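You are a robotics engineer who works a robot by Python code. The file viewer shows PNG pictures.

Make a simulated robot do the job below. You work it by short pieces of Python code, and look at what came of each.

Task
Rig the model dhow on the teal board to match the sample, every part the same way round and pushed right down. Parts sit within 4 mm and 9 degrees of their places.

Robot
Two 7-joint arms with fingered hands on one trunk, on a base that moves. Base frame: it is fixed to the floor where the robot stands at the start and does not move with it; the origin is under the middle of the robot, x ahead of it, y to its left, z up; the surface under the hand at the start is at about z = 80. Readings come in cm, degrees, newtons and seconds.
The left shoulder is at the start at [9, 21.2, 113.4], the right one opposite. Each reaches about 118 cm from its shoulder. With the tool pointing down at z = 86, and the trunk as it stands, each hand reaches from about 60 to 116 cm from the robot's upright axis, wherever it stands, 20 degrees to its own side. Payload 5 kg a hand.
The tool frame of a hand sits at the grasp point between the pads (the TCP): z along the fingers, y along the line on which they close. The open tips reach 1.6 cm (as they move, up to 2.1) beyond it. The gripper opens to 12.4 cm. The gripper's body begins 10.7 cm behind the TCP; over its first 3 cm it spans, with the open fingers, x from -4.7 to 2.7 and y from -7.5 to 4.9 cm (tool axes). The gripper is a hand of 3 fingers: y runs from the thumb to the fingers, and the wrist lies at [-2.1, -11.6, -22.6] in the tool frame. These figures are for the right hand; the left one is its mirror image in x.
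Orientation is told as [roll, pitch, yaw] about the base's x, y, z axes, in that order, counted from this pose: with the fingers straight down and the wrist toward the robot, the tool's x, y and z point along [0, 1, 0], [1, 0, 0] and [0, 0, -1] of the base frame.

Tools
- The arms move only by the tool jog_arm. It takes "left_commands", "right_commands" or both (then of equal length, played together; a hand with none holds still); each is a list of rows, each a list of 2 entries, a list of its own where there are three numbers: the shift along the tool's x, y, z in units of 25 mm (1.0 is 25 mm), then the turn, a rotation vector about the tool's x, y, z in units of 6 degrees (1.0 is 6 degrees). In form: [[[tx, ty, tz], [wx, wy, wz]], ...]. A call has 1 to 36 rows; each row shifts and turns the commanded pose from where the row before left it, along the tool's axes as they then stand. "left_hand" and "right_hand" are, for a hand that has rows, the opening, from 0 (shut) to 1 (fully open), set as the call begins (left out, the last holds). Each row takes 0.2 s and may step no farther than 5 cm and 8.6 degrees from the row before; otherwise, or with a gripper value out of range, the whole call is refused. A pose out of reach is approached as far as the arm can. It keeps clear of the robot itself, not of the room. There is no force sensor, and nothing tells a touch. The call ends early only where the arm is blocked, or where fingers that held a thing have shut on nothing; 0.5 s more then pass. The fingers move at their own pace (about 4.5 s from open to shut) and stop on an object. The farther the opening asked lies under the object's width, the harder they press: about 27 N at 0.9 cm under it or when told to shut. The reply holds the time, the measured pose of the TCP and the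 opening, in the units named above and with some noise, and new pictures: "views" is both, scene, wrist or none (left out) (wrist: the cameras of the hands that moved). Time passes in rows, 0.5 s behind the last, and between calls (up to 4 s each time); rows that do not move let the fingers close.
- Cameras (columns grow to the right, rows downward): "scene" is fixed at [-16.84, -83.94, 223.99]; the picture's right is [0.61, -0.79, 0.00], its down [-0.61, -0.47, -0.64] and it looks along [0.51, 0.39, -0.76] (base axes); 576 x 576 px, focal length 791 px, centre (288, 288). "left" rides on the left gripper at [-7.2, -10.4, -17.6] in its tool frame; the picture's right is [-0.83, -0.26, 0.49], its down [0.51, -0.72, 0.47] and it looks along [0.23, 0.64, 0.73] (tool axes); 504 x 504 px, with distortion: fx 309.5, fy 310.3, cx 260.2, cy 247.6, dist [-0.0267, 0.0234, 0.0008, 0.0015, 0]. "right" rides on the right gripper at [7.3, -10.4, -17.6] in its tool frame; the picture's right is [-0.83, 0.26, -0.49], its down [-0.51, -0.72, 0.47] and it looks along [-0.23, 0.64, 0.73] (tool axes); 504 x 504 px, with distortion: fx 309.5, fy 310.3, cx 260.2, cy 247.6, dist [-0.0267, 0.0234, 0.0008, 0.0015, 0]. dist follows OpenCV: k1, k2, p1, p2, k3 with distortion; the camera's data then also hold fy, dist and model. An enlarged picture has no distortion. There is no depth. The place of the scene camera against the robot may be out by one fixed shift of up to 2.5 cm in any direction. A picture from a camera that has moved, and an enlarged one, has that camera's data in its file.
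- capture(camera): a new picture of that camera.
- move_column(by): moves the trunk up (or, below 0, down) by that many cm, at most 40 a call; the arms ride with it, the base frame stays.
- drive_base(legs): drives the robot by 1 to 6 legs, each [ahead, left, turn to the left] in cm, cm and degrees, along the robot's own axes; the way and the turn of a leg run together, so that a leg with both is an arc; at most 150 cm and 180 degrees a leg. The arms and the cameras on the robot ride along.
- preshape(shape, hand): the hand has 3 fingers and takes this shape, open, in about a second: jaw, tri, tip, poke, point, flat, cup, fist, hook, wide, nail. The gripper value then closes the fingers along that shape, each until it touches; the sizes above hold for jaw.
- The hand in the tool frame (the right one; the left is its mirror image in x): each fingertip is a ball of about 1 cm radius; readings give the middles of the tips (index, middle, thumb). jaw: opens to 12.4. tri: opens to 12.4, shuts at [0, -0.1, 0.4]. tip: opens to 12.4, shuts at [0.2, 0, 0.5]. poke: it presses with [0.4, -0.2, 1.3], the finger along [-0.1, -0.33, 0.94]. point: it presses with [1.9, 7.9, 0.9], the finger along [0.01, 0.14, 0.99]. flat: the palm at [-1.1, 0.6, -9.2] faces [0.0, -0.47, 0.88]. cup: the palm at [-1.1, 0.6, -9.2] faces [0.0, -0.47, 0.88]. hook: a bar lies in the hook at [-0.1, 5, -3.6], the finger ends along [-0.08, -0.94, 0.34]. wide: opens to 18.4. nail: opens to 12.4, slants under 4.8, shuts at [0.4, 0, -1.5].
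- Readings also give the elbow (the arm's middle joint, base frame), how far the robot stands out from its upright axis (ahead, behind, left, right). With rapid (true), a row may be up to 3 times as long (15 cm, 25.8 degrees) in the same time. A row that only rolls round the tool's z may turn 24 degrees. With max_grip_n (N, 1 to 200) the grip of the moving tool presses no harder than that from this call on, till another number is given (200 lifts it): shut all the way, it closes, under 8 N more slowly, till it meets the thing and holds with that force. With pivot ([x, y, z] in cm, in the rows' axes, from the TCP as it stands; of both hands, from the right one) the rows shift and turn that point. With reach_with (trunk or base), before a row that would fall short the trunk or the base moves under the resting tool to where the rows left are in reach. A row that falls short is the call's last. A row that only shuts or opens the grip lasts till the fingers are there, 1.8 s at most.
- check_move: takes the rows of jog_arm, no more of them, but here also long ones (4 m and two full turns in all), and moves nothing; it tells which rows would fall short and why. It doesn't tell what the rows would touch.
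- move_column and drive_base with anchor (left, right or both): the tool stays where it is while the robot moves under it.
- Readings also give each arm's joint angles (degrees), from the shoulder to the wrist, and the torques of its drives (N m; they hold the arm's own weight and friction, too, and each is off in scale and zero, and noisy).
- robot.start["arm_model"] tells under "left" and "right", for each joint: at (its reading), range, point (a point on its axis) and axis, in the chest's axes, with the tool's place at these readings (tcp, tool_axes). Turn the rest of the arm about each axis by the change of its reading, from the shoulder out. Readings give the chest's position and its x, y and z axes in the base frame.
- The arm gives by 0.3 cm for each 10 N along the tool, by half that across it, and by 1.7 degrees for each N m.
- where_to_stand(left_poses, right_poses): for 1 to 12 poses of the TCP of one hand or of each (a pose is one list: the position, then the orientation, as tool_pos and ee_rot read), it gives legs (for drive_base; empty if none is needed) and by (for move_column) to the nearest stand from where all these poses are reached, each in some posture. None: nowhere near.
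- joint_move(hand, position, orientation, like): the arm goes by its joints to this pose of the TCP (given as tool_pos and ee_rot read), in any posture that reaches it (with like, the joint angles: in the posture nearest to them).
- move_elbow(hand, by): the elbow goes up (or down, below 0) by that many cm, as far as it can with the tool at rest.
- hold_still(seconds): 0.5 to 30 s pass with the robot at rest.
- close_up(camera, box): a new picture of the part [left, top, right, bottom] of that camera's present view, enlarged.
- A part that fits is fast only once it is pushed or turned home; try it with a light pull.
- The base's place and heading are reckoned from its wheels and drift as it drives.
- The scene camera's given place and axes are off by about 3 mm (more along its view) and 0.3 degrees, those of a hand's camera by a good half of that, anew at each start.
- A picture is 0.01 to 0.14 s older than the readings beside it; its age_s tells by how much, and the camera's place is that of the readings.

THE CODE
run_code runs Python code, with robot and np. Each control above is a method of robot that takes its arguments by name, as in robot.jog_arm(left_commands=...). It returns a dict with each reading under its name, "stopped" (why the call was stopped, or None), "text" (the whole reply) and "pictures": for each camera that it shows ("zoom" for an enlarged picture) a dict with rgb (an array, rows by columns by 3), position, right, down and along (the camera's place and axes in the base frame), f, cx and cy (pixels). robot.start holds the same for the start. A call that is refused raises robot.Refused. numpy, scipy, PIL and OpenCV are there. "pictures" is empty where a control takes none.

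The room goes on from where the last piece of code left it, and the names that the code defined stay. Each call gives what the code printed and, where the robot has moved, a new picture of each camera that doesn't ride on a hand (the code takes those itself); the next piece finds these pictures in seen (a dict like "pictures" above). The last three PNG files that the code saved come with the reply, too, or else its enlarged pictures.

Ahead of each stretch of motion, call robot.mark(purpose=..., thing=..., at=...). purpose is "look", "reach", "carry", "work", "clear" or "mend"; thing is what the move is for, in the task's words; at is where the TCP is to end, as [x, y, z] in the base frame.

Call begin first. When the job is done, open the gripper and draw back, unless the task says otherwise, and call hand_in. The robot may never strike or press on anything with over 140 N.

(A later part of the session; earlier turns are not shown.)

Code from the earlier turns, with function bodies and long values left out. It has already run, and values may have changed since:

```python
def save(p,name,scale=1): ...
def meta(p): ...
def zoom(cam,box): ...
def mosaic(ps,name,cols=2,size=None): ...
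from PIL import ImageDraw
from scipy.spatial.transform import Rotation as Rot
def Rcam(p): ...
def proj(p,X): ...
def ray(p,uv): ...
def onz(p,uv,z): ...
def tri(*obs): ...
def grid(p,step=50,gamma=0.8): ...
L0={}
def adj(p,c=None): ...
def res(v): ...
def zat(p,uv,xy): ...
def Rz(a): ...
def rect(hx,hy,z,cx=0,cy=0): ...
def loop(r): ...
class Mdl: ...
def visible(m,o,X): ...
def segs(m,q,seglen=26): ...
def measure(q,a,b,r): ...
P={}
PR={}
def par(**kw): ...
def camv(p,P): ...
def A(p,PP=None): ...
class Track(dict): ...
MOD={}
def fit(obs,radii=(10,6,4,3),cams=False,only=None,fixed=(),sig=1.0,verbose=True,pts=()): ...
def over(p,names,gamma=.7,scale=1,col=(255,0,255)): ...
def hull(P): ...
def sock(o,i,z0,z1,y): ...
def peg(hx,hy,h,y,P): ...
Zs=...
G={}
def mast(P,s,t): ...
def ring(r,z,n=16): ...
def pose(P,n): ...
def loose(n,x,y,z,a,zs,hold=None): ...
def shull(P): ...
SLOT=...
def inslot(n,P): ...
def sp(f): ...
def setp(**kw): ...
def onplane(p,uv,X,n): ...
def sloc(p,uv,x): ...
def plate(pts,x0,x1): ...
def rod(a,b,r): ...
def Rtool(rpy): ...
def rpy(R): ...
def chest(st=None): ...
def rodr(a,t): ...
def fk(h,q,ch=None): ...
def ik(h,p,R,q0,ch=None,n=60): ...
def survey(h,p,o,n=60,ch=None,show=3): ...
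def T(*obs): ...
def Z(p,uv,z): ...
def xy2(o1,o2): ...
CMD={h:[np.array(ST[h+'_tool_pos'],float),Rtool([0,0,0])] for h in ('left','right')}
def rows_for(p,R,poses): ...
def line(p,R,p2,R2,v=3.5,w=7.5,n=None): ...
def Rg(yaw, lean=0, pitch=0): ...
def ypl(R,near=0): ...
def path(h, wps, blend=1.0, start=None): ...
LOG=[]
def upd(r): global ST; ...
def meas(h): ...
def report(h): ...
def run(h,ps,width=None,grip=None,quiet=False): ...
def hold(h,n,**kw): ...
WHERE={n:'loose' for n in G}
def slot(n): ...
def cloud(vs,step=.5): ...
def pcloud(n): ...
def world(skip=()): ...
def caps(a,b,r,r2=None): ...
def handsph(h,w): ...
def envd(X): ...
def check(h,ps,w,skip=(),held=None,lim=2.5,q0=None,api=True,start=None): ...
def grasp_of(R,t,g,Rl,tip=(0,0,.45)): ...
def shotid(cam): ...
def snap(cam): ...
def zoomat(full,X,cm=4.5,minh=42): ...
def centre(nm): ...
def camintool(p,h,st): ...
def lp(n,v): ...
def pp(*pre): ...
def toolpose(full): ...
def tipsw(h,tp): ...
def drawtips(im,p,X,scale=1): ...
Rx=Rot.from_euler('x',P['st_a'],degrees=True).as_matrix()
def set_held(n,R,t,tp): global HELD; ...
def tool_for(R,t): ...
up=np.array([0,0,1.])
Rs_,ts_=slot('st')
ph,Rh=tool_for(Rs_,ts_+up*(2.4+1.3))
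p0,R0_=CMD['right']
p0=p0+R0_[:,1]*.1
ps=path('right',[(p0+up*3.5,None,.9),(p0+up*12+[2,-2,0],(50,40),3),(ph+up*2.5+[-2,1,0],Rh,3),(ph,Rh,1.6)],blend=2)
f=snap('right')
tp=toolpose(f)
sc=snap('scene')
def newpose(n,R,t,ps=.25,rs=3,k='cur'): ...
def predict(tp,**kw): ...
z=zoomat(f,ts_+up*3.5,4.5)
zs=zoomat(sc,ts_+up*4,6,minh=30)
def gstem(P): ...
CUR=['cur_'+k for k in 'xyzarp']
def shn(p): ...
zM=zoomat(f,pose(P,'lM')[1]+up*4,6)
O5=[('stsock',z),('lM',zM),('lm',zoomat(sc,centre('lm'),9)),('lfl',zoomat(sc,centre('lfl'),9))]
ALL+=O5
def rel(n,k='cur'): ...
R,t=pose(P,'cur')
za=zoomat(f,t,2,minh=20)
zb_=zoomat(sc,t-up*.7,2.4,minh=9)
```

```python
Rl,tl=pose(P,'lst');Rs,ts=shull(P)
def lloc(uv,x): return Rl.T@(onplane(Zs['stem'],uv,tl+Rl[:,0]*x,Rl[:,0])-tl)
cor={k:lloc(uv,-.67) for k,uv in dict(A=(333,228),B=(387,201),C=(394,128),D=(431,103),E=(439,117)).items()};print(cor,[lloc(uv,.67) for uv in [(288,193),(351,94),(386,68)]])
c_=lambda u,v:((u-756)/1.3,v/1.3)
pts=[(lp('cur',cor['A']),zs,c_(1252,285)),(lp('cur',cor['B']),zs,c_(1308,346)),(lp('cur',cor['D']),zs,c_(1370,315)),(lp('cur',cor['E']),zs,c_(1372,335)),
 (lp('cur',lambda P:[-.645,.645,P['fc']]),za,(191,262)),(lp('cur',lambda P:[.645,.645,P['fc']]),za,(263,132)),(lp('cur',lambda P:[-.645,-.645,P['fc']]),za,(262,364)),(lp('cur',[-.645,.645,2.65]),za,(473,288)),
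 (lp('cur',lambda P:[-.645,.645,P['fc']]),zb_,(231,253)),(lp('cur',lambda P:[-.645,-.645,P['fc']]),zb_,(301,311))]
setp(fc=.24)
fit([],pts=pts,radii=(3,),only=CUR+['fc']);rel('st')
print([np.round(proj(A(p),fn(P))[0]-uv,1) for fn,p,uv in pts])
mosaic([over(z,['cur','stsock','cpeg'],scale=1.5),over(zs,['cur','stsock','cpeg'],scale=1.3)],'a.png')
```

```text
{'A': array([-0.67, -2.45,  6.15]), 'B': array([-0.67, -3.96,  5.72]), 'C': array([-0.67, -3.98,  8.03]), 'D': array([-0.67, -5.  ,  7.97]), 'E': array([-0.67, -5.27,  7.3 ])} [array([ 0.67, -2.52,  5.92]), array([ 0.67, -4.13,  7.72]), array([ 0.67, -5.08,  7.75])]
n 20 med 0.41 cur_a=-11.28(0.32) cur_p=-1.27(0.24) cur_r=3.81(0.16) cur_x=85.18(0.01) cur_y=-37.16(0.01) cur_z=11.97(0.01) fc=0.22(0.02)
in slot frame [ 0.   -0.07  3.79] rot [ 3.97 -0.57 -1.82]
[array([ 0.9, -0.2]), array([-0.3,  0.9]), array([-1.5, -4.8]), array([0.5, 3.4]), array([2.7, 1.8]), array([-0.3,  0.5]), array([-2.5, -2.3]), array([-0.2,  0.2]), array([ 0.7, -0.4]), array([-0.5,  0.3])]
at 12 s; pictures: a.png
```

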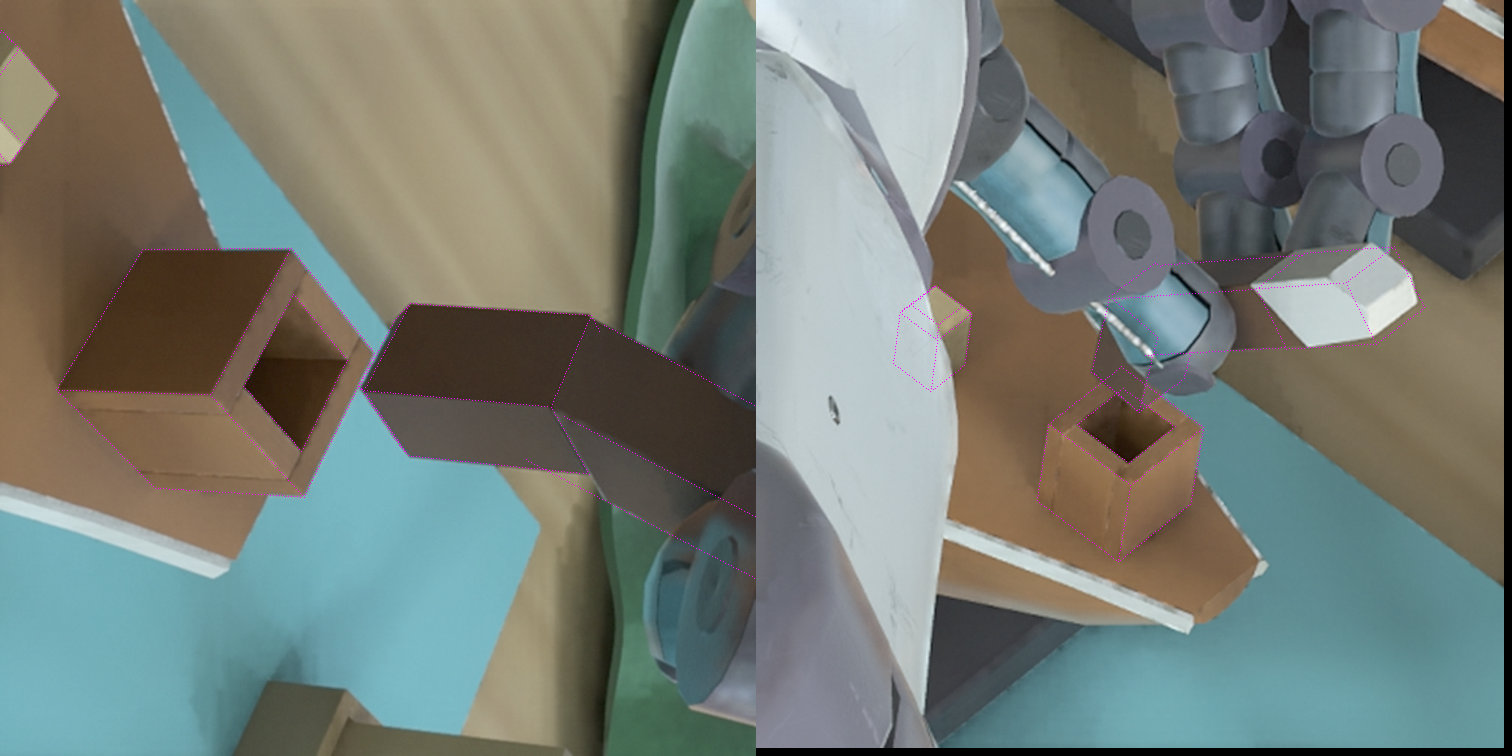

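```python
set_held('st',*pose(P,'cur'),CMD['right']);HT=(tp[1].T@pose(P,'cur')[0],tp[1].T@(pose(P,'cur')[1]-tp[0]));E0=tp[0]-CMD['right'][0]
def predict(tp,**kw): newpose(HELD[0],tp[1]@HT[0],tp[1]@HT[1]+tp[0],**kw)
Rs_,ts_=slot('st')
def at(dz,v): p,R=tool_for(Rs_,ts_+up*dz);return (p,R,v)
ps=path('right',[at(2.9,.5),at(2.0,.4),at(-.35,.6)],blend=1)
robot.mark(purpose='work',thing='stem post',at=ps[-1][0].tolist())
run('right',ps)
def look(h='right'):
    global f,tp,sc
    f=snap(h);tp=toolpose(f);sc=snap('scene');print('tool - cmd',tp[0]-CMD[h][0],np.degrees(Rot.from_matrix(tp[1]@CMD[h][1].T).as_rotvec()))
look();predict(tp);rel('st');print(E0)
z=zoomat(f,ts_+up*2.5,4.5);zs=zoomat(sc,ts_+up*4,6,minh=30)
MOD['tgt']=lambda P:G[HELD[0]](P).tf(*slot(HELD[0]))
mosaic([over(z,[MOD['tgt'](P)+MOD['stsock'](P)],scale=1.5),over(zs,[MOD['tgt'](P)+MOD['stsock'](P)],scale=1.3)],'a.png')
```

```text
t=13.9 stop=None pos [ 85.09 -38.34  94.43] err [-0.09 -0.16  0.28] rot err [-0.27 -0.26  0.02] w 0.48 
   q [-30.1, 140.1, 50.4, 96.4, 53.6, -81.7, 54.1] elbow [44.41, -50.09, 128.15] chest [7.25, 0.03, 114.43] 
   tips [[0.83, 1.18, 0.58], [-1.64, 1.18, 0.49], [-0.07, -1.54, 0.33]] tq [25.32, 5.7, 7.92, -4.2, -0.68, 0.62, 0.14]
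tool - cmd [-0.01 -0.17  0.34] [-0.25 -0.36 -0.05]
in slot frame [ 0.03 -0.06 -0.03] rot [-0.36 -0.43 -0.03]
[-0.01 -0.14 -0.  ]
at 14 s; pictures: scene, a.png
```

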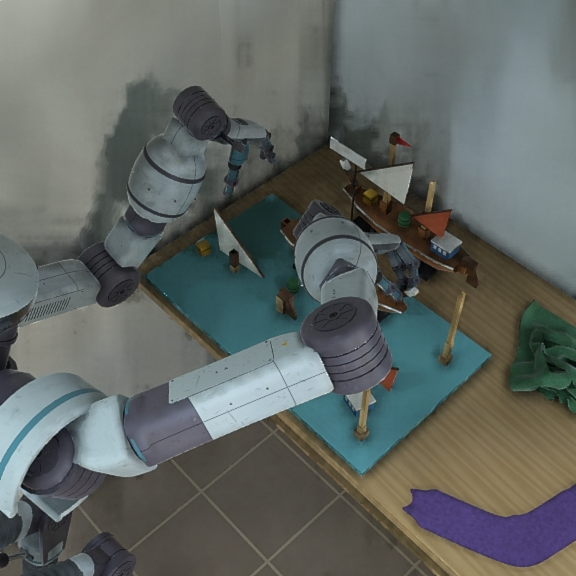

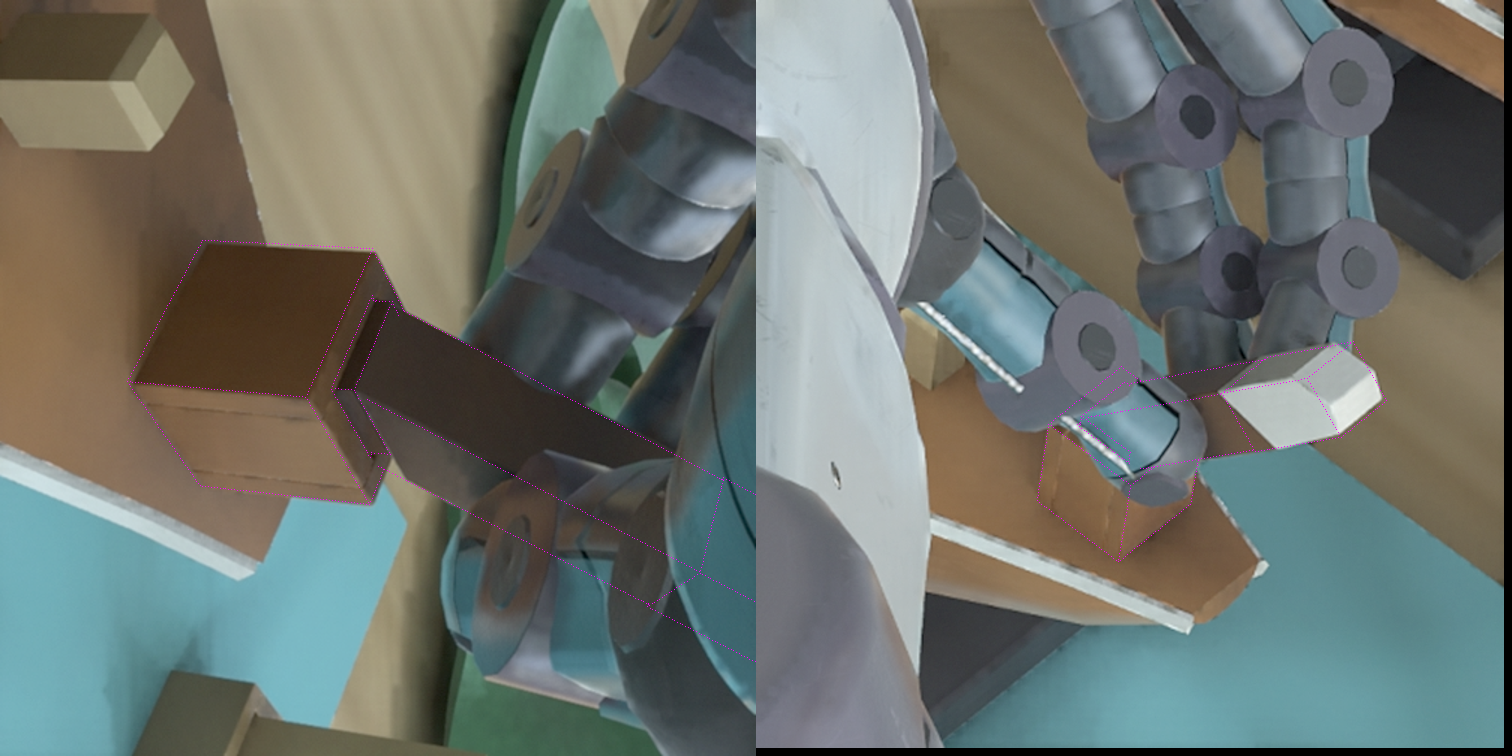

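```python
zs_prev=zs
ps=path('right',[at(.22,.4)],blend=0.5)
robot.mark(purpose='work',thing='stem post',at=ps[-1][0].tolist())
run('right',ps)
look();predict(tp);rel('st')
z=zoomat(f,ts_+up*2.5,4.5);zs=zoomat(sc,ts_+up*4,6,minh=30)
mosaic([over(z,[MOD['tgt'](P)+MOD['stsock'](P)],scale=1.5),over(zs,[MOD['tgt'](P)+MOD['stsock'](P)],scale=1.3)],'a.png')
```

```text
t=14.8 stop=None pos [ 85.18 -38.14  94.71] err [ 0.    0.04 -0.01] rot err [-0.14 -0.08  0.02] w 0.56 
   q [-29.7, 140.0, 50.4, 96.6, 53.9, -81.8, 53.8] elbow [44.62, -49.91, 128.8] chest [7.37, 0.12, 114.54] 
   tips [[0.59, 1.17, 0.55], [-1.56, 1.18, 0.44], [-0.07, -1.54, 0.33]] tq [28.57, 5.01, 9.14, -7.16, -1.39, -0.72, -0.2]
tool - cmd [-0.07 -0.06 -0.08] [-0.11 -0.05  0.06]
in slot frame [-0.08  0.04  0.12] rot [-0.27 -0.1   0.08]
at 15 s; pictures: scene, a.png
```

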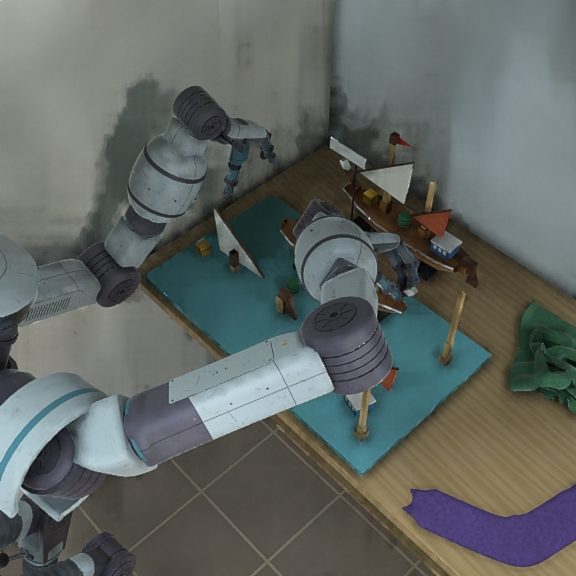

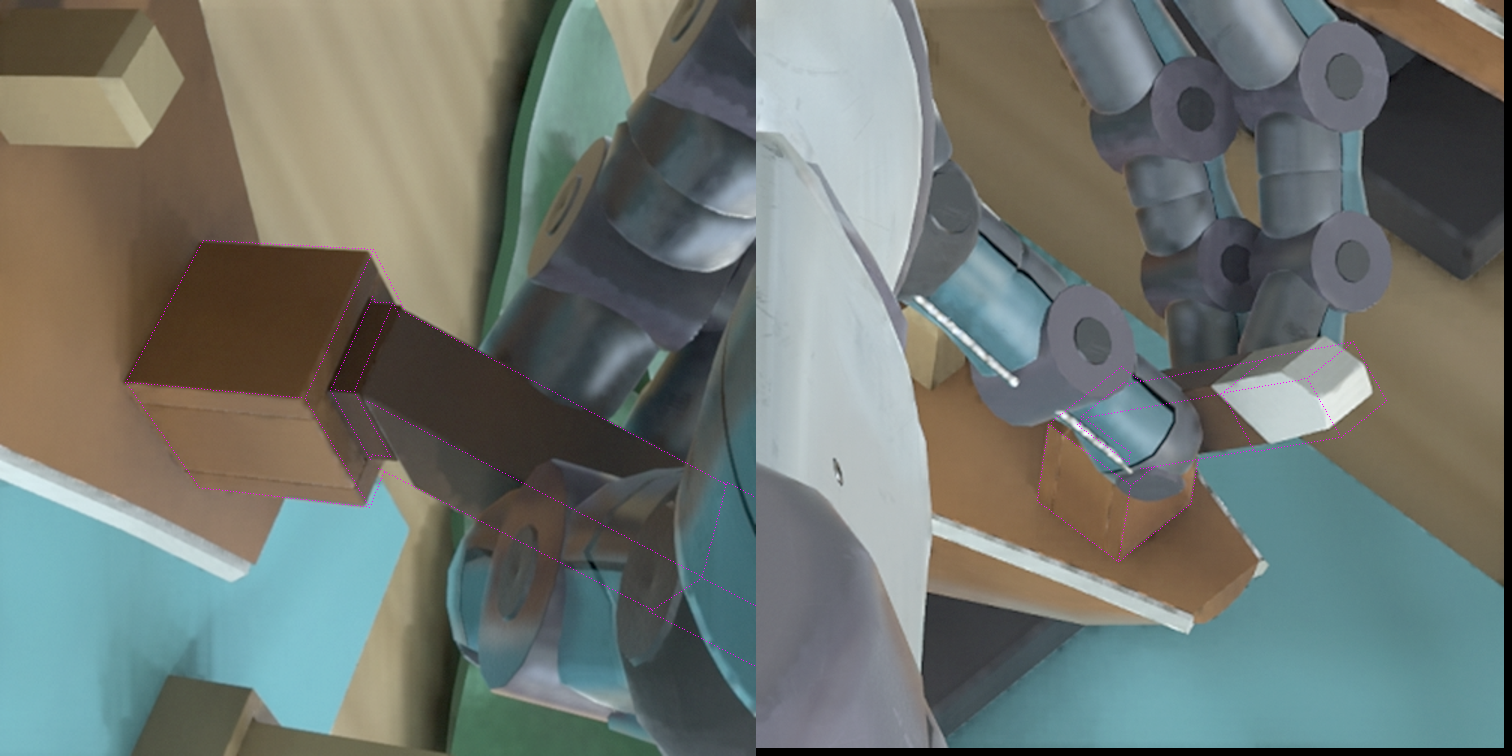

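```python
def wrench(h,st1,st0):
    x,R,pts,axs=fk(h,st1[h+'_joint angles'],chest(st1));J=np.cross(axs,(x-pts)/100)
    d=np.array(st1[h+'_joint torques'])-np.array(st0[h+'_joint torques']);w=np.array([1,1,1,1,3,3,5.])
    return -np.linalg.lstsq(J*w[:,None],d*w,rcond=None)[0]
print('press',wrench('right',LOG[-2],LOG[-3]),'pull',wrench('right',LOG[-1],LOG[-3]))
print(LOG[-1]['text'])
Rs,ts=shull(P);c=Rs@[0,-12.5,5]+ts
q1=zoomat(sc,c,5,minh=20);q2=zoomat(sc,Rs_@[0,-2.5,5]+ts_,5,minh=20)
def marks(im,p,X,scale=1):
    d=ImageDraw.Draw(im)
    for u,v in proj(A(p),X)*scale: d.ellipse([u-2,v-2,u+2,v+2],fill=(255,0,0))
    return im
C=np.array(list(cor.values()))
mosaic([marks(over(q1,['sst']),q1,(C+SLOT['st'](P))@Rs.T+ts),marks(over(q2,['stsock']),q2,C@Rs_.T+ts_),marks(over(L0['s_bow'],['sst']),L0['s_bow'],(C*[-1,1,1]+SLOT['st'](P))@Rs.T+ts),marks(over(zs_prev,['stsock']),zs_prev,C@Rs_.T+ts_)],'a.png')
```

```text
press [ 0.5  -1.7   3.41] pull [ 2.04  1.11 -2.07]
clock: 14.8
left_tool_pos: [85.62, 3.84, 105.27]
left_ee_rot: [-0.1, 0.0, 0.0]
left_width: 12.34
left_shape: jaw
left_fingertips: [[-1.02, 7.02, 0.4], [1.66, 7.08, 0.52], [0.0, -7.24, 0.18]]
left_joint angles: [92.5, -2.7, -15.7, 93.6, 3.6, -115.2, 17.1]
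left_joint torques: [48.1, 3.0, 4.31, 8.21, -1.0, 1.86, -0.36]
left_elbow: [51.32, 17.57, 91.61]
right_tool_pos: [85.18, -38.14, 94.71]
right_ee_rot: [-43.9, 0.3, -7.7]
right_width: 0.56
right_shape: jaw
right_fingertips: [[0.59, 1.17, 0.55], [-1.56, 1.18, 0.44], [-0.07, -1.54, 0.33]]
right_joint angles: [-29.7, 140.0, 50.4, 96.6, 53.9, -81.8, 53.8]
right_joint torques: [28.57, 5.01, 9.14, -7.16, -1.39, -0.72, -0.2]
right_elbow: [44.62, -49.91, 128.8]
right joints allow a turn about the tool's z of: [50.0, -110.0]
trunk travel left (down, up): [-32.6, 23.8]
robot x, y, heading: [-0.11, 0.23, -0.3]
stands out: [95.1, 29.0, 28.1, 59.5]
chest position: [7.37, 0.12, 114.54]
chest axes: [[0.8312, 0.0, -0.556], [0.0, 1.0, -0.0001], [0.556, 0.0001, 0.8312]]
at 15 s; pictures: a.png
```

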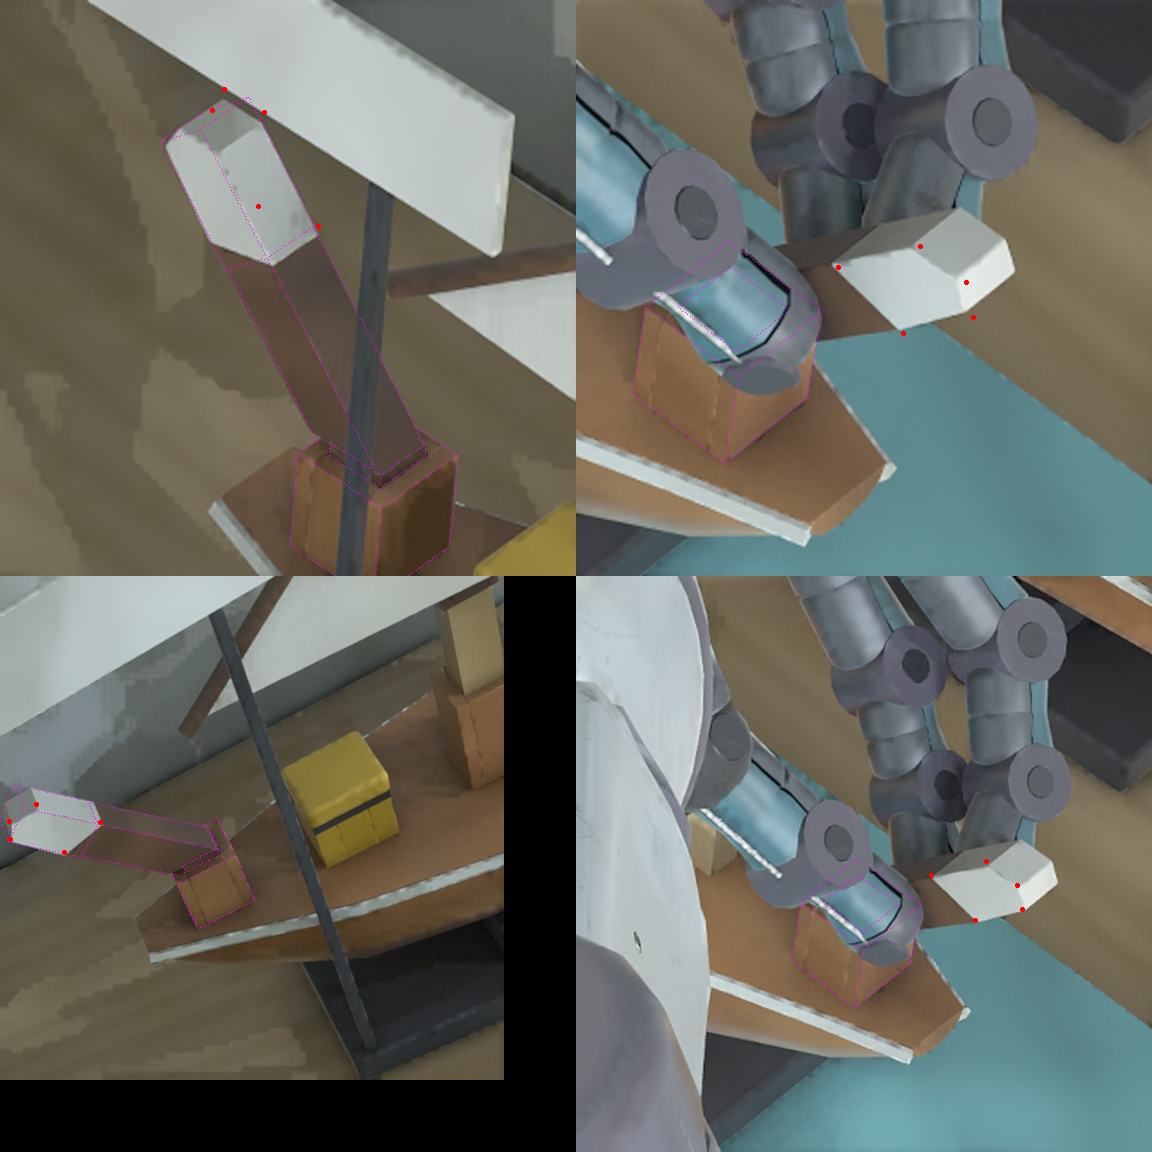

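```python
ps=path('right',[at(.55,.4)],blend=0.1)
run('right',ps);print('F',wrench('right',LOG[-1],LOG[-4]))
look();predict(tp);rel('st')
z=zoomat(f,ts_+up*2.5,4.5);zs=zoomat(sc,ts_+up*4,6,minh=30)
mosaic([over(z,[MOD['tgt'](P)+MOD['stsock'](P)],scale=1.5),over(zs,[MOD['tgt'](P)+MOD['stsock'](P)],scale=1.3)],'a.png')
```

```text
t=15.3 stop=None pos [ 85.15 -38.15  94.97] err [-0.03  0.03 -0.08] rot err [-0.02  0.11  0.02] w 0.56 
   q [-29.5, 139.9, 50.5, 96.5, 54.1, -81.8, 53.5] elbow [44.24, -49.73, 128.4] chest [7.36, 0.12, 114.54] 
   tips [[0.59, 1.17, 0.55], [-1.56, 1.18, 0.44], [-0.07, -1.54, 0.33]] tq [28.67, 5.77, 9.3, -7.38, -1.48, -0.85, 0.03]
F [ 1.87  0.74 -2.36]
tool - cmd [-0.05 -0.06 -0.18] [-0.09  0.05  0.09]
in slot frame [-0.06  0.05  0.36] rot [-0.27  0.    0.11]
at 15 s; pictures: scene, a.png
```

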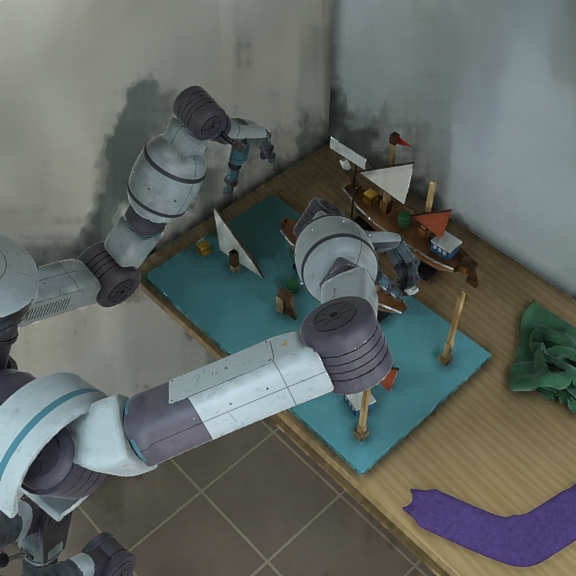

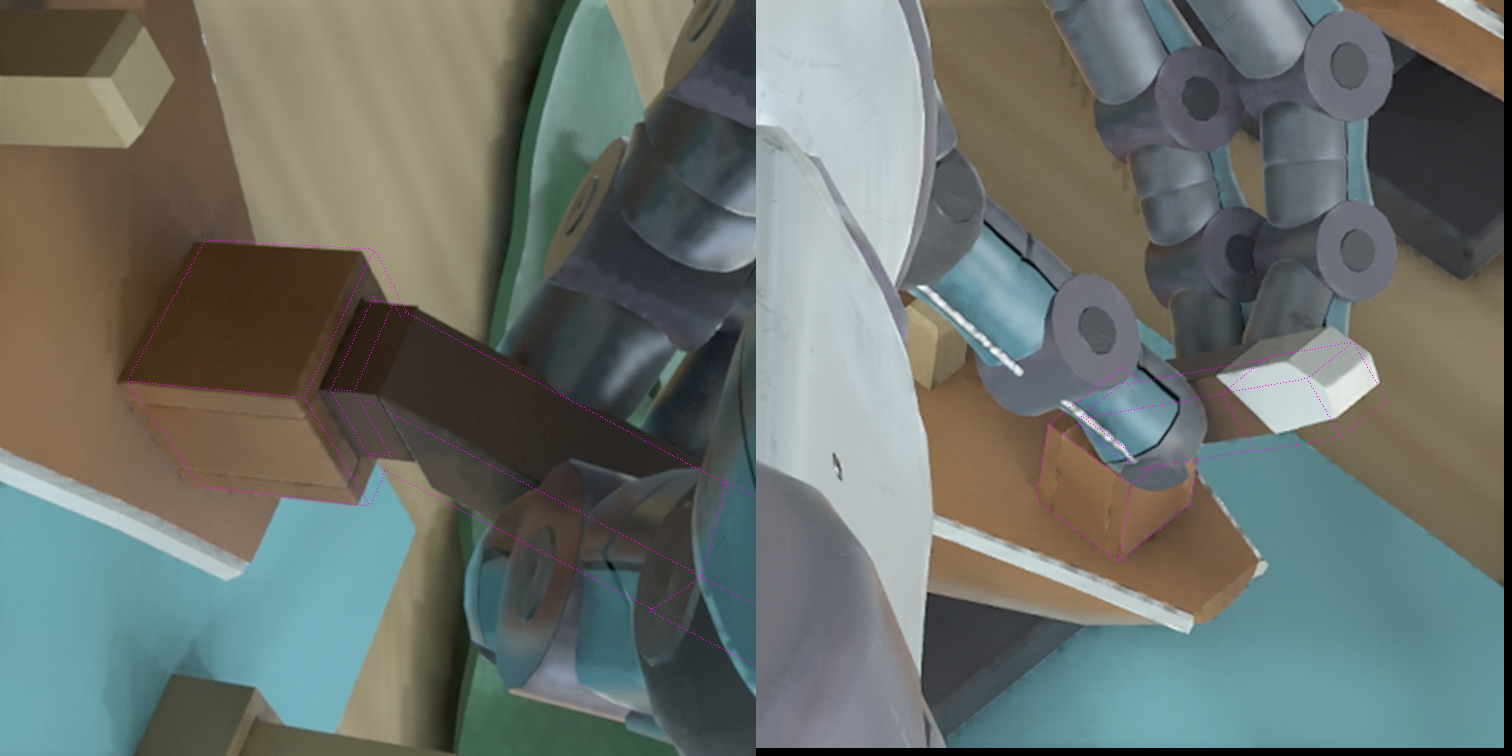

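```python
ps=path('right',[at(2.7,.8)],blend=.5);ps+=path('right',[at(2.0,.4),at(-.2,.7),at(-1.0,.3)],blend=1,start=ps[-1]);ps+=[ps[-1]]
robot.mark(purpose='work',thing='stem post',at=ps[-1][0].tolist())
run('right',ps);print('F',wrench('right',LOG[-1],LOG[-5]))
look();predict(tp);rel('st')
z=zoomat(f,ts_+up*2.5,4.5);zs=zoomat(sc,ts_+up*4,6,minh=30)
mosaic([over(z,[MOD['tgt'](P)+MOD['stsock'](P)],scale=1.5),over(zs,[MOD['tgt'](P)+MOD['stsock'](P)],scale=1.3)],'a.png')
```

```text
t=18.2 stop=None pos [ 85.21 -38.19  93.8 ] err [ 0.03 -0.01  0.3 ] rot err [-0.16 -0.18 -0.08] w 0.49 
   q [-30.8, 140.1, 50.6, 96.3, 53.1, -81.7, 54.4] elbow [44.48, -49.83, 127.9] chest [7.2, 0.01, 114.57] 
   tips [[0.8, 0.31, 0.09], [-1.56, 1.24, 0.44], [0.08, -1.16, 0.27]] tq [25.33, 5.7, 8.6, -4.4, -0.6, 0.91, 0.25]
F [-0.22 -2.3   3.69]
tool - cmd [-0.06 -0.09  0.36] [-0.24 -0.26 -0.01]
in slot frame [-0.04  0.01 -0.66] rot [-0.37 -0.32  0.01]
at 18 s; pictures: scene, a.png
```

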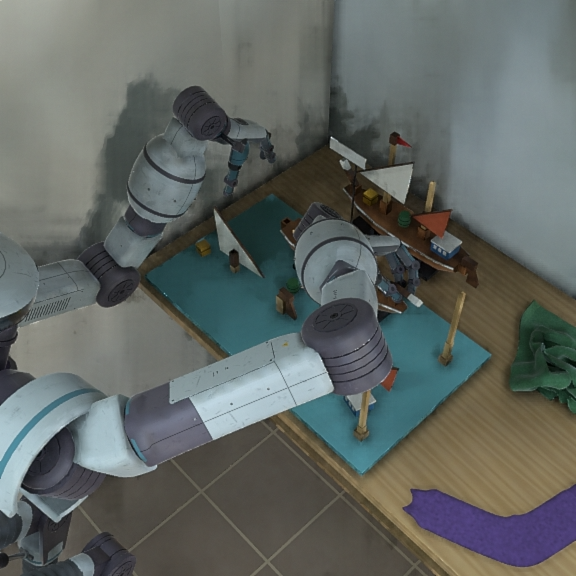

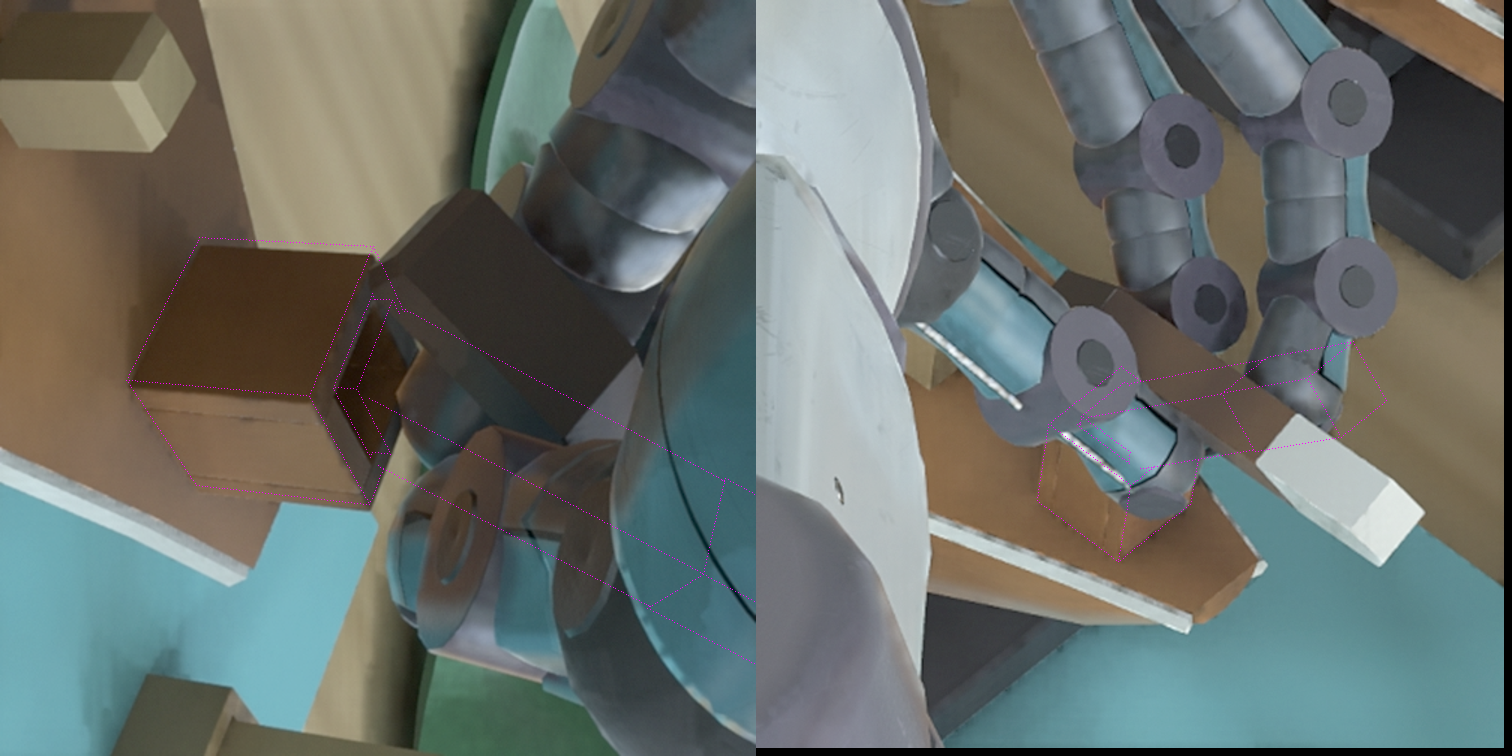

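```python
c=tp[0]+[0,.5,0]
za=zoomat(f,ts_+up*3.5,3,minh=30);zb_=zoomat(sc,c,5.5,minh=20)
mosaic([grid(za,gamma=.45).resize((756,756)),grid(zb_,gamma=.6).resize((756,756))],'a.png')
mosaic([grid(za,gamma=.45),grid(zb_,gamma=.6)],'b.png')
```

```text
at 18 s; pictures: a.png, b.png
```

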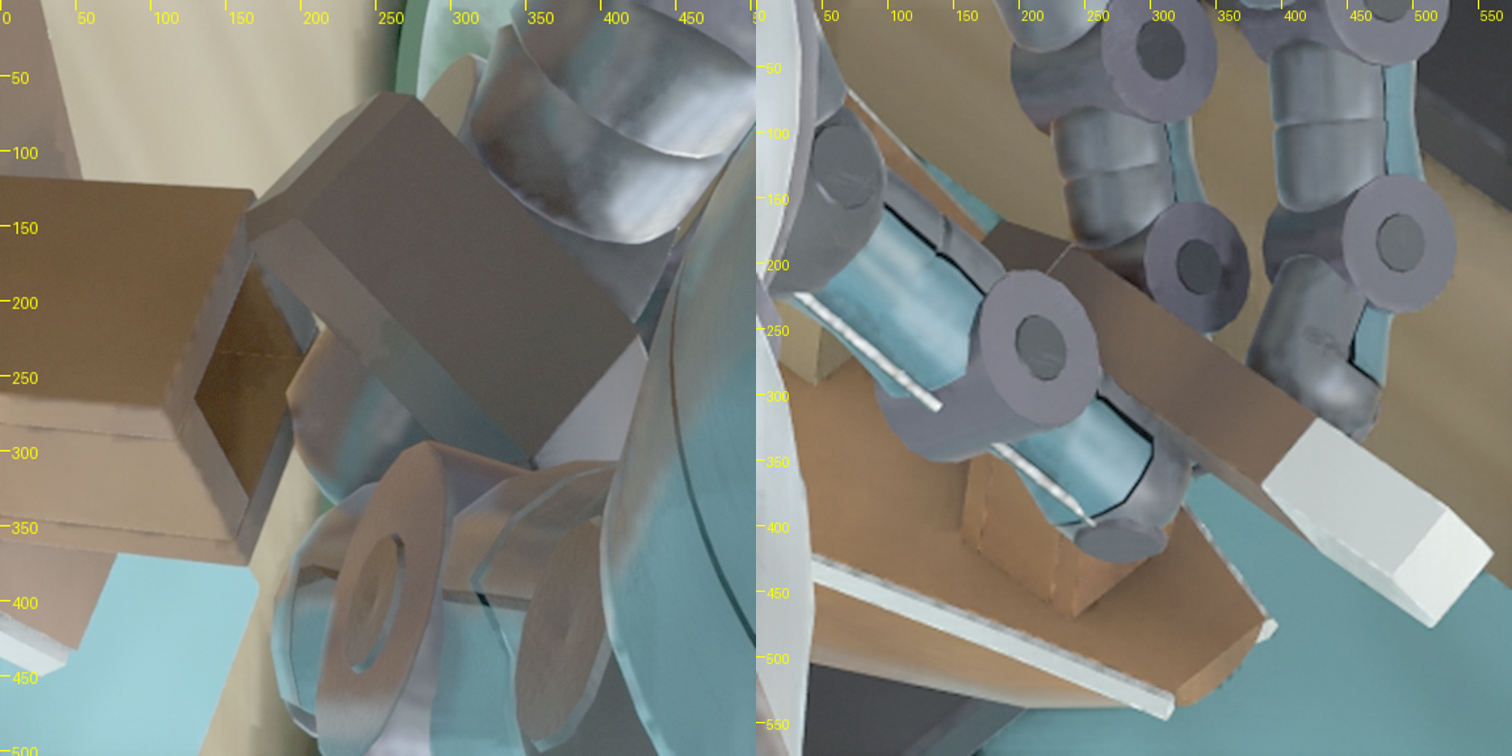

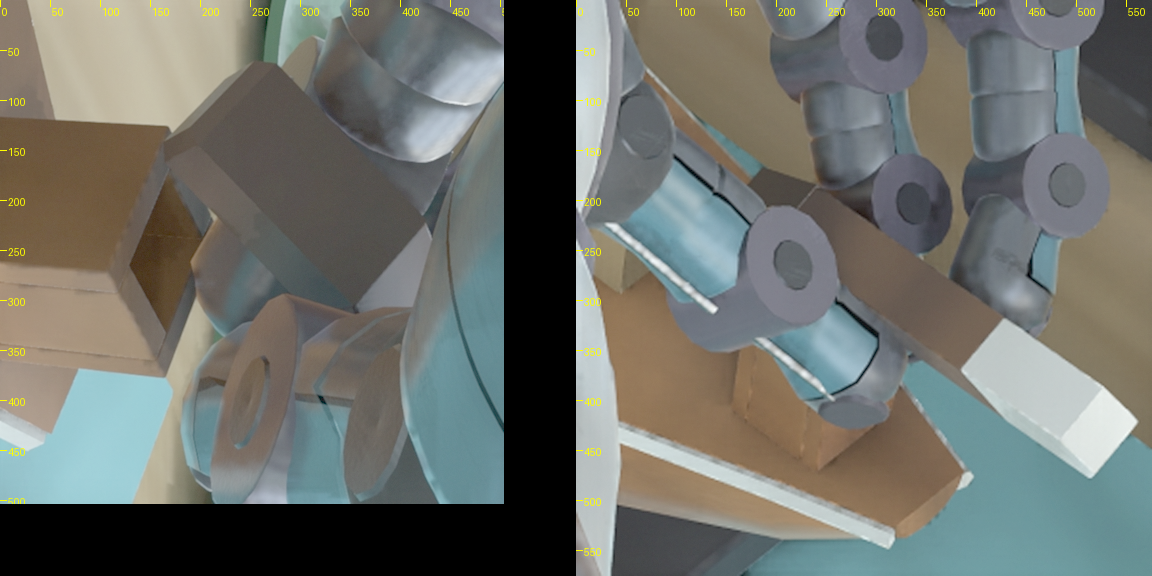

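```python
mx=np.array([-1,1,1]);w_=.645
for k in shn(za): PR[k]=(0,.1)
fit([('stsock',z)],radii=(8,5,3),cams=True,only=shn(z));print([round(P[k],2) for k in shn(z)])
cA,cC,cD=np.array([-.67,-2.49,6.03]),np.array([-.67,-4.05,7.88]),np.array([-.67,-5.04,7.86])
Rg0=Rs_@Rot.from_euler('x',55,degrees=True).as_matrix();newpose('st',Rg0,ts_+[0,2.5,3],ps=3,rs=30)
pts=[(lp('cur',v),za,uv) for v,uv in [([-w_,w_,.23],(198,146)),([w_,w_,.23],(277,64)),([-w_,w_,2.65],(356,309)),([w_,w_,2.65],(427,222))]]+[(lp('cur',v),zb_,uv) for v,uv in [([w_,w_,2.65],(238,186)),([w_,w_,.23],(188,167)),(cA,(386,369)),(cA*mx,(427,319)),(cC,(484,438)),(cC*mx,(525,386)),(cD,(514,478)),(cD*mx,(561,422))]]
fit([],pts=pts,radii=(3,3),only=CUR);rel('st')
print([np.round(proj(A(p),fn(P))[0]-uv,1) for fn,p,uv in pts])
X=tipsw('right',tp);R,t=pose(P,'cur');print('tips in post frame',((X-t)@R-[0,0,2.32])@Rx);print('tips in slot frame',(X-ts_)@Rs_)
c=(pcloud('st')@R.T+t-ts_)@Rs_;print('lowest',c[np.argmin(c[:,2])])
mosaic([drawtips(over(za,['cur','stsock'],scale=1.5),za,X,1.5),drawtips(over(zb_,['cur','stsock'],scale=1.3),zb_,X,1.3)],'a.png')
```

```text
n 41 med 0.28 
[np.float64(-0.01), np.float64(-0.08), np.float64(-0.05), np.float64(-0.03), np.float64(-0.0), np.float64(-0.01)]
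n 24 med 0.93 cur_a=-10.93(0.20) cur_p=-32.33(0.39) cur_r=41.49(0.35) cur_x=86.05(0.02) cur_y=-34.93(0.02) cur_z=11.66(0.01)
in slot frame [0.49 2.26 3.48] rot [ 45.16 -23.27  10.29]
[array([1.4, 0.4]), array([-0.6,  2.6]), array([-1.2, -2.6]), array([-0.1,  0.3]), array([ 1.7, -2.2]), array([-1. ,  0.2]), array([-4.3,  2.4]), array([ 1.3, -2.2]), array([-3.3,  3.4]), array([2.6, 0.3]), array([ 1.4, -2.2]), array([ 1.2, -1.2])]
tips in post frame [[-0.07 -1.57  1.2 ]
 [ 1.4  -0.78  3.15]
 [-1.23 -0.64  1.91]]
tips in slot frame [[ 0.41 -0.65  3.54]
 [ 1.4  -2.57  4.92]
 [-1.04 -1.34  3.91]]
lowest [0.04 1.66 2.93]
at 18 s; pictures: a.png
```

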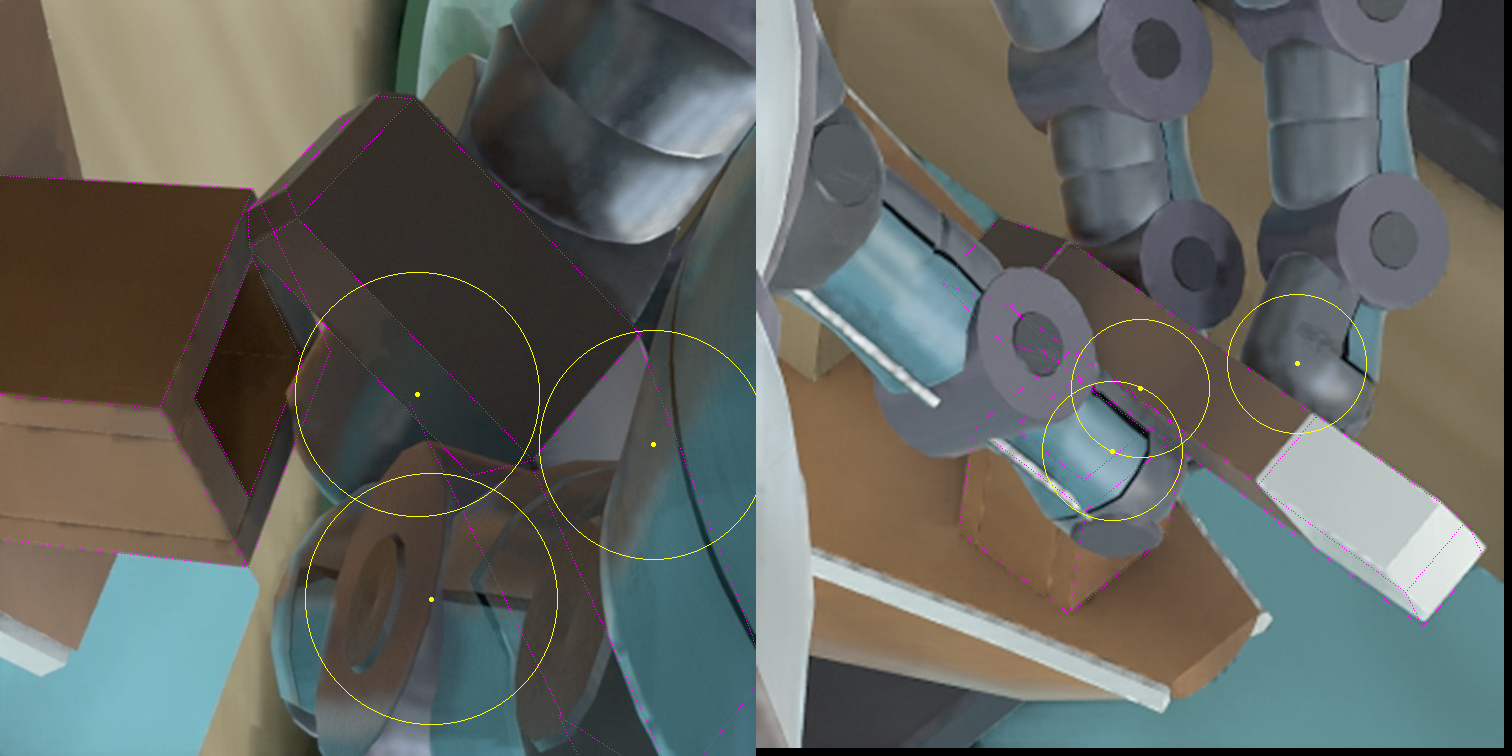

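```python
print(snap('right')['position'],f['position'],z['position'],za['position'])
set_held('st',*pose(P,'cur'),tp);HT=HELD[1:]
for yaw in (0,90,180,-90):
    p,R=tool_for(Rs_@Rz(yaw),ts_+up*1.0);print('yaw',yaw,p,ypl(R),'axes in slot frame\n',Rs_.T@R,'wrist',Rs_.T@(p+R@[-2.1,-11.6,-22.6]-ts_),'cam',Rs_.T@(p+R@[7.3,-10.4,-17.6]-ts_))
    o=survey('right',p,rpy(R),n=25,show=2)
    if o: check('right',[(p,R)],.5,q0=o[0][1],api=False)
```

```text
[ 77.09 -19.56 101.64] [ 77.09 -19.56 101.64] [ 77.09 -19.56 101.64] [ 77.09 -19.56 101.64]
yaw 0 [ 84.81 -38.89  93.71] [-26.93  92.29  18.01] axes in slot frame
 [[-0.31  0.91 -0.29]
 [ 0.05 -0.29 -0.96]
 [-0.95 -0.31  0.04]] wrist [-3.42 22.99  8.73] cam [-6.66 18.38 -0.38]
right [ 84.81 -38.89  93.71] [-92.29  18.01 -26.93] 12
    margin 12 [ 78. -11.   7.  72.  89.  83. 136.] elbow [ 44. -12.  82.]
    margin 10 [  82.   10.  -25.   72.  -59. -105.  -37.] elbow [ 46. -28.  84.]
1 rows; q end [ 78. -11.   7.  72.  89.  83. 136.] margin 12 elbow [ 44.32 -12.31  82.38] 
 near: {('index', 'stsock'): (-0.15, 0), ('index', 'hull'): (0.63, 0), ('middle', 'stsock'): (1.88, 0), ('thumb', 'main'): (-0.22, 0), ('thumb', 'stsock'): (1.07, 0), ('thumb', 'cpeg'): (1.71, 0), ('palm', 'main'): (-1.98, 0), ('palm', 'miz'): (0.81, 0), ('palm', 'bpeg'): (0.61, 0), ('palm', 'hull'): (0.13, 0), ('wrist', 'miz'): (-0.17, 0), ('wrist', 'plinth'): (2.27, 0), ('cam', 'ba'): (1.77, 0), ('cam', 'hull'): (-1.82, 0), ('arm', 'ru'): (-2.57, 0), ('arm', 'miz'): (1.55, 0), ('arm', 'board'): (-0.69, 0)}
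yaw 90 [ 86.99 -37.46  93.71] [63.07 92.29 18.01] axes in slot frame
 [[-0.05  0.29  0.96]
 [-0.31  0.91 -0.29]
 [-0.95 -0.31  0.04]] wrist [-22.99  -3.42   8.73] cam [-18.38  -6.66  -0.38]
right [ 86.99 -37.46  93.71] [-92.29  18.01  63.07] 14
    margin 32 [ 88.  67. -65. 112.  -4. -34. -23.] elbow [ 27. -64. 102.]
    margin 32 [107.  69. -89. 112. -11. -35. -10.] elbow [ 29. -64. 108.]
1 rows; q end [ 88.  67. -65. 112.  -4. -34. -23.] margin 32 elbow [ 27.24 -63.96 101.97] 
 near: {('index', 'stsock'): (-0.15, 0), ('index', 'cpeg'): (-0.7, 0), ('index', 'hull'): (0.5, 0), ('middle', 'stsock'): (1.88, 0), ('middle', 'cpeg'): (1.2, 0), ('thumb', 'stsock'): (1.07, 0), ('palm', 'hull'): (2.32, 0), ('cam', 'R'): (0.4, 0), ('cam', 'cb'): (0.87, 0), ('arm', 'm'): (0.44, 0)}
yaw 180 [ 85.57 -35.29  93.71] [153.07  92.29  18.01] axes in slot frame
 [[ 0.31 -0.91  0.29]
 [-0.05  0.29  0.96]
 [-0.95 -0.31  0.04]] wrist [  3.42 -22.99   8.73] cam [  6.66 -18.38  -0.38]
right [ 85.57 -35.29  93.71] [-92.29  18.01 153.07] 15
    margin 16 [111.  50. -86.  49. -13.  99. -27.] elbow [ 41. -56. 106.]
    margin 11 [  99.   48.  -58.   49.  150. -102.  161.] elbow [ 41. -55. 101.]
1 rows; q end [111.  50. -86.  49. -13.  99. -27.] margin 16 elbow [ 41.42 -55.64 106.21] 
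 near: {('index', 'stsock'): (-0.15, 0), ('index', 'cpeg'): (1.23, 0), ('index', 'hull'): (1.15, 0), ('middle', 'stsock'): (1.88, 0), ('thumb', 'stsock'): (1.07, 0), ('palm', 'M'): (-3.5, 0), ('wrist', 'M'): (1.66, 0)}
yaw -90 [ 83.39 -36.71  93.71] [-116.93   92.29   18.01] axes in slot frame
 [[ 0.05 -0.29 -0.96]
 [ 0.31 -0.91  0.29]
 [-0.95 -0.31  0.04]] wrist [22.99  3.42  8.73] cam [18.38  6.66 -0.38]
right [ 83.39 -36.71  93.71] [ -92.29   18.01 -116.93] 0
at 18 s; pictures: none, as the robot has not moved
```

```python
for s in LOG:
    x,R,pts_,axs=fk('right',s['right_joint angles'],chest(robot.start))
    print(s['clock'],s['chest position'],s['chest axes'][0],'fk-meas',x-s['right_tool_pos'],s['left_tool_pos'],s['robot x, y, heading'],s['trunk travel left (down, up)'])
Rm,tm=slot('M')
for dz in (2.3,4.5):
    p,R=tool_for(Rm@Rz(90),tm+up*dz);print(p,ypl(R))
    o=survey('right',p,rpy(R),n=25,show=1)
    check('right',[(p,R)],.5,q0=o[0][1],api=False,lim=4)
```

```text
4.2 [7.5, -0.03, 114.61] [0.8314, 0.0, -0.5557] fk-meas [ 0.09 -0.02  0.1 ] [85.51, 3.74, 105.32] [-0.11, 0.23, -0.3] [-32.6, 23.8]
5.7 [7.52, -0.03, 114.61] [0.8313, 0.0, -0.5559] fk-meas [ 0.22 -0.11  0.15] [85.52, 3.75, 105.3] [-0.11, 0.23, -0.3] [-32.6, 23.8]
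7.3 [7.49, 0.02, 114.61] [0.8314, -0.0001, -0.5556] fk-meas [ 0.23 -0.07  0.06] [85.49, 3.79, 105.32] [-0.11, 0.23, -0.3] [-32.6, 23.8]
11.6 [7.52, -0.02, 114.61] [0.8313, 0.0, -0.5558] fk-meas [0.12 0.02 0.06] [85.52, 3.75, 105.3] [-0.11, 0.23, -0.3] [-32.6, 23.8]
13.9 [7.25, 0.03, 114.43] [0.8316, -0.0002, -0.5554] fk-meas [0.32 0.09 0.07] [85.49, 3.86, 105.22] [-0.11, 0.23, -0.3] [-32.6, 23.8]
14.8 [7.37, 0.12, 114.54] [0.8312, 0.0, -0.556] fk-meas [ 0.11 -0.1   0.18] [85.62, 3.84, 105.27] [-0.11, 0.23, -0.3] [-32.6, 23.8]
15.3 [7.36, 0.12, 114.54] [0.8312, 0.0, -0.556] fk-meas [ 0.18 -0.18  0.22] [85.61, 3.84, 105.27] [-0.11, 0.23, -0.3] [-32.6, 23.8]
18.2 [7.2, 0.01, 114.57] [0.8318, -0.0002, -0.5551] fk-meas [ 0.24 -0.03  0.06] [85.49, 3.84, 105.33] [-0.11, 0.23, -0.3] [-32.6, 23.8]
[ 88.62 -27.62  95.01] [63.07 92.29 18.01]
right [ 88.62 -27.62  95.01] [-92.29  18.01  63.07] 20
    margin 31 [ 69.  46. -36. 113.   6. -45. -55.] elbow [ 31. -54.  87.]
1 rows; q end [ 69.  46. -36. 113.   6. -45. -55.] margin 31 elbow [ 31.26 -54.24  86.9 ] 
 near: {('index', 'main'): (-0.12, 0), ('index', 'bpeg'): (0.86, 0), ('index', 'hull'): (1.71, 0), ('middle', 'main'): (1.96, 0), ('middle', 'bpeg'): (2.57, 0), ('thumb', 'main'): (1.17, 0), ('thumb', 'cpeg'): (3.96, 0), ('palm', 'hull'): (2.29, 0), ('cam', 'fl'): (3.8, 0), ('arm', 'm'): (3.52, 0)}
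[ 88.62 -27.62  97.21] [63.07 92.29 18.01]
right [ 88.62 -27.62  97.21] [-92.29  18.01  63.07] 15
    margin 30 [ 80.  53. -49. 114.   5. -45. -44.] elbow [ 33. -58.  94.]
1 rows; q end [ 80.  53. -49. 114.   5. -45. -44.] margin 30 elbow [ 32.87 -57.63  93.58] 
 near: {('index', 'main'): (1.5, 0), ('index', 'bpeg'): (2.67, 0), ('index', 'hull'): (3.91, 0), ('middle', 'main'): (3.94, 0), ('thumb', 'main'): (3.36, 0), ('arm', 'm'): (1.97, 0)}
at 18 s; pictures: none, as the robot has not moved
```

```python
set_held('st',*pose(P,'cur'),tp)
Rs_,ts_=Rm@Rz(90),tm
ph,Rh=tool_for(Rs_,ts_+up*4.8);p0,R0_=CMD['right']
ps=path('right',[(p0+up*4,None,1.3),(ph+[-1,-3,4],(45,75,12),2.2),(ph+up*2,Rh,2),(ph,Rh,1.2)],blend=2);ps+=[ps[-1]]*2
check('right',ps,.5,held=HELD,lim=4)
```

```text
21 rows; q end [-28. 132.  38. 114. -13. -50.  23.] margin 6 elbow [ 40.02 -55.04 126.98] 
 near: {('index', 'stsock'): (-0.17, 0), ('index', 'hull'): (2.16, 0), ('middle', 'stsock'): (1.89, 0), ('middle', 'hull'): (3.86, 0), ('thumb', 'stsock'): (0.48, 0), ('thumb', 'hull'): (2.84, 0), ('held', 'stsock'): (0.85, 0), ('held', 'cpeg'): (2.59, 0), ('held', 'hull'): (2.9, 0), ('index', 'main'): (1.78, 18), ('held', 'main'): (1.22, 20), ('index', 'bpeg'): (2.95, 20), ('thumb', 'main'): (3.65, 18)}
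  every row is in reach
at 18 s; pictures: scene
```

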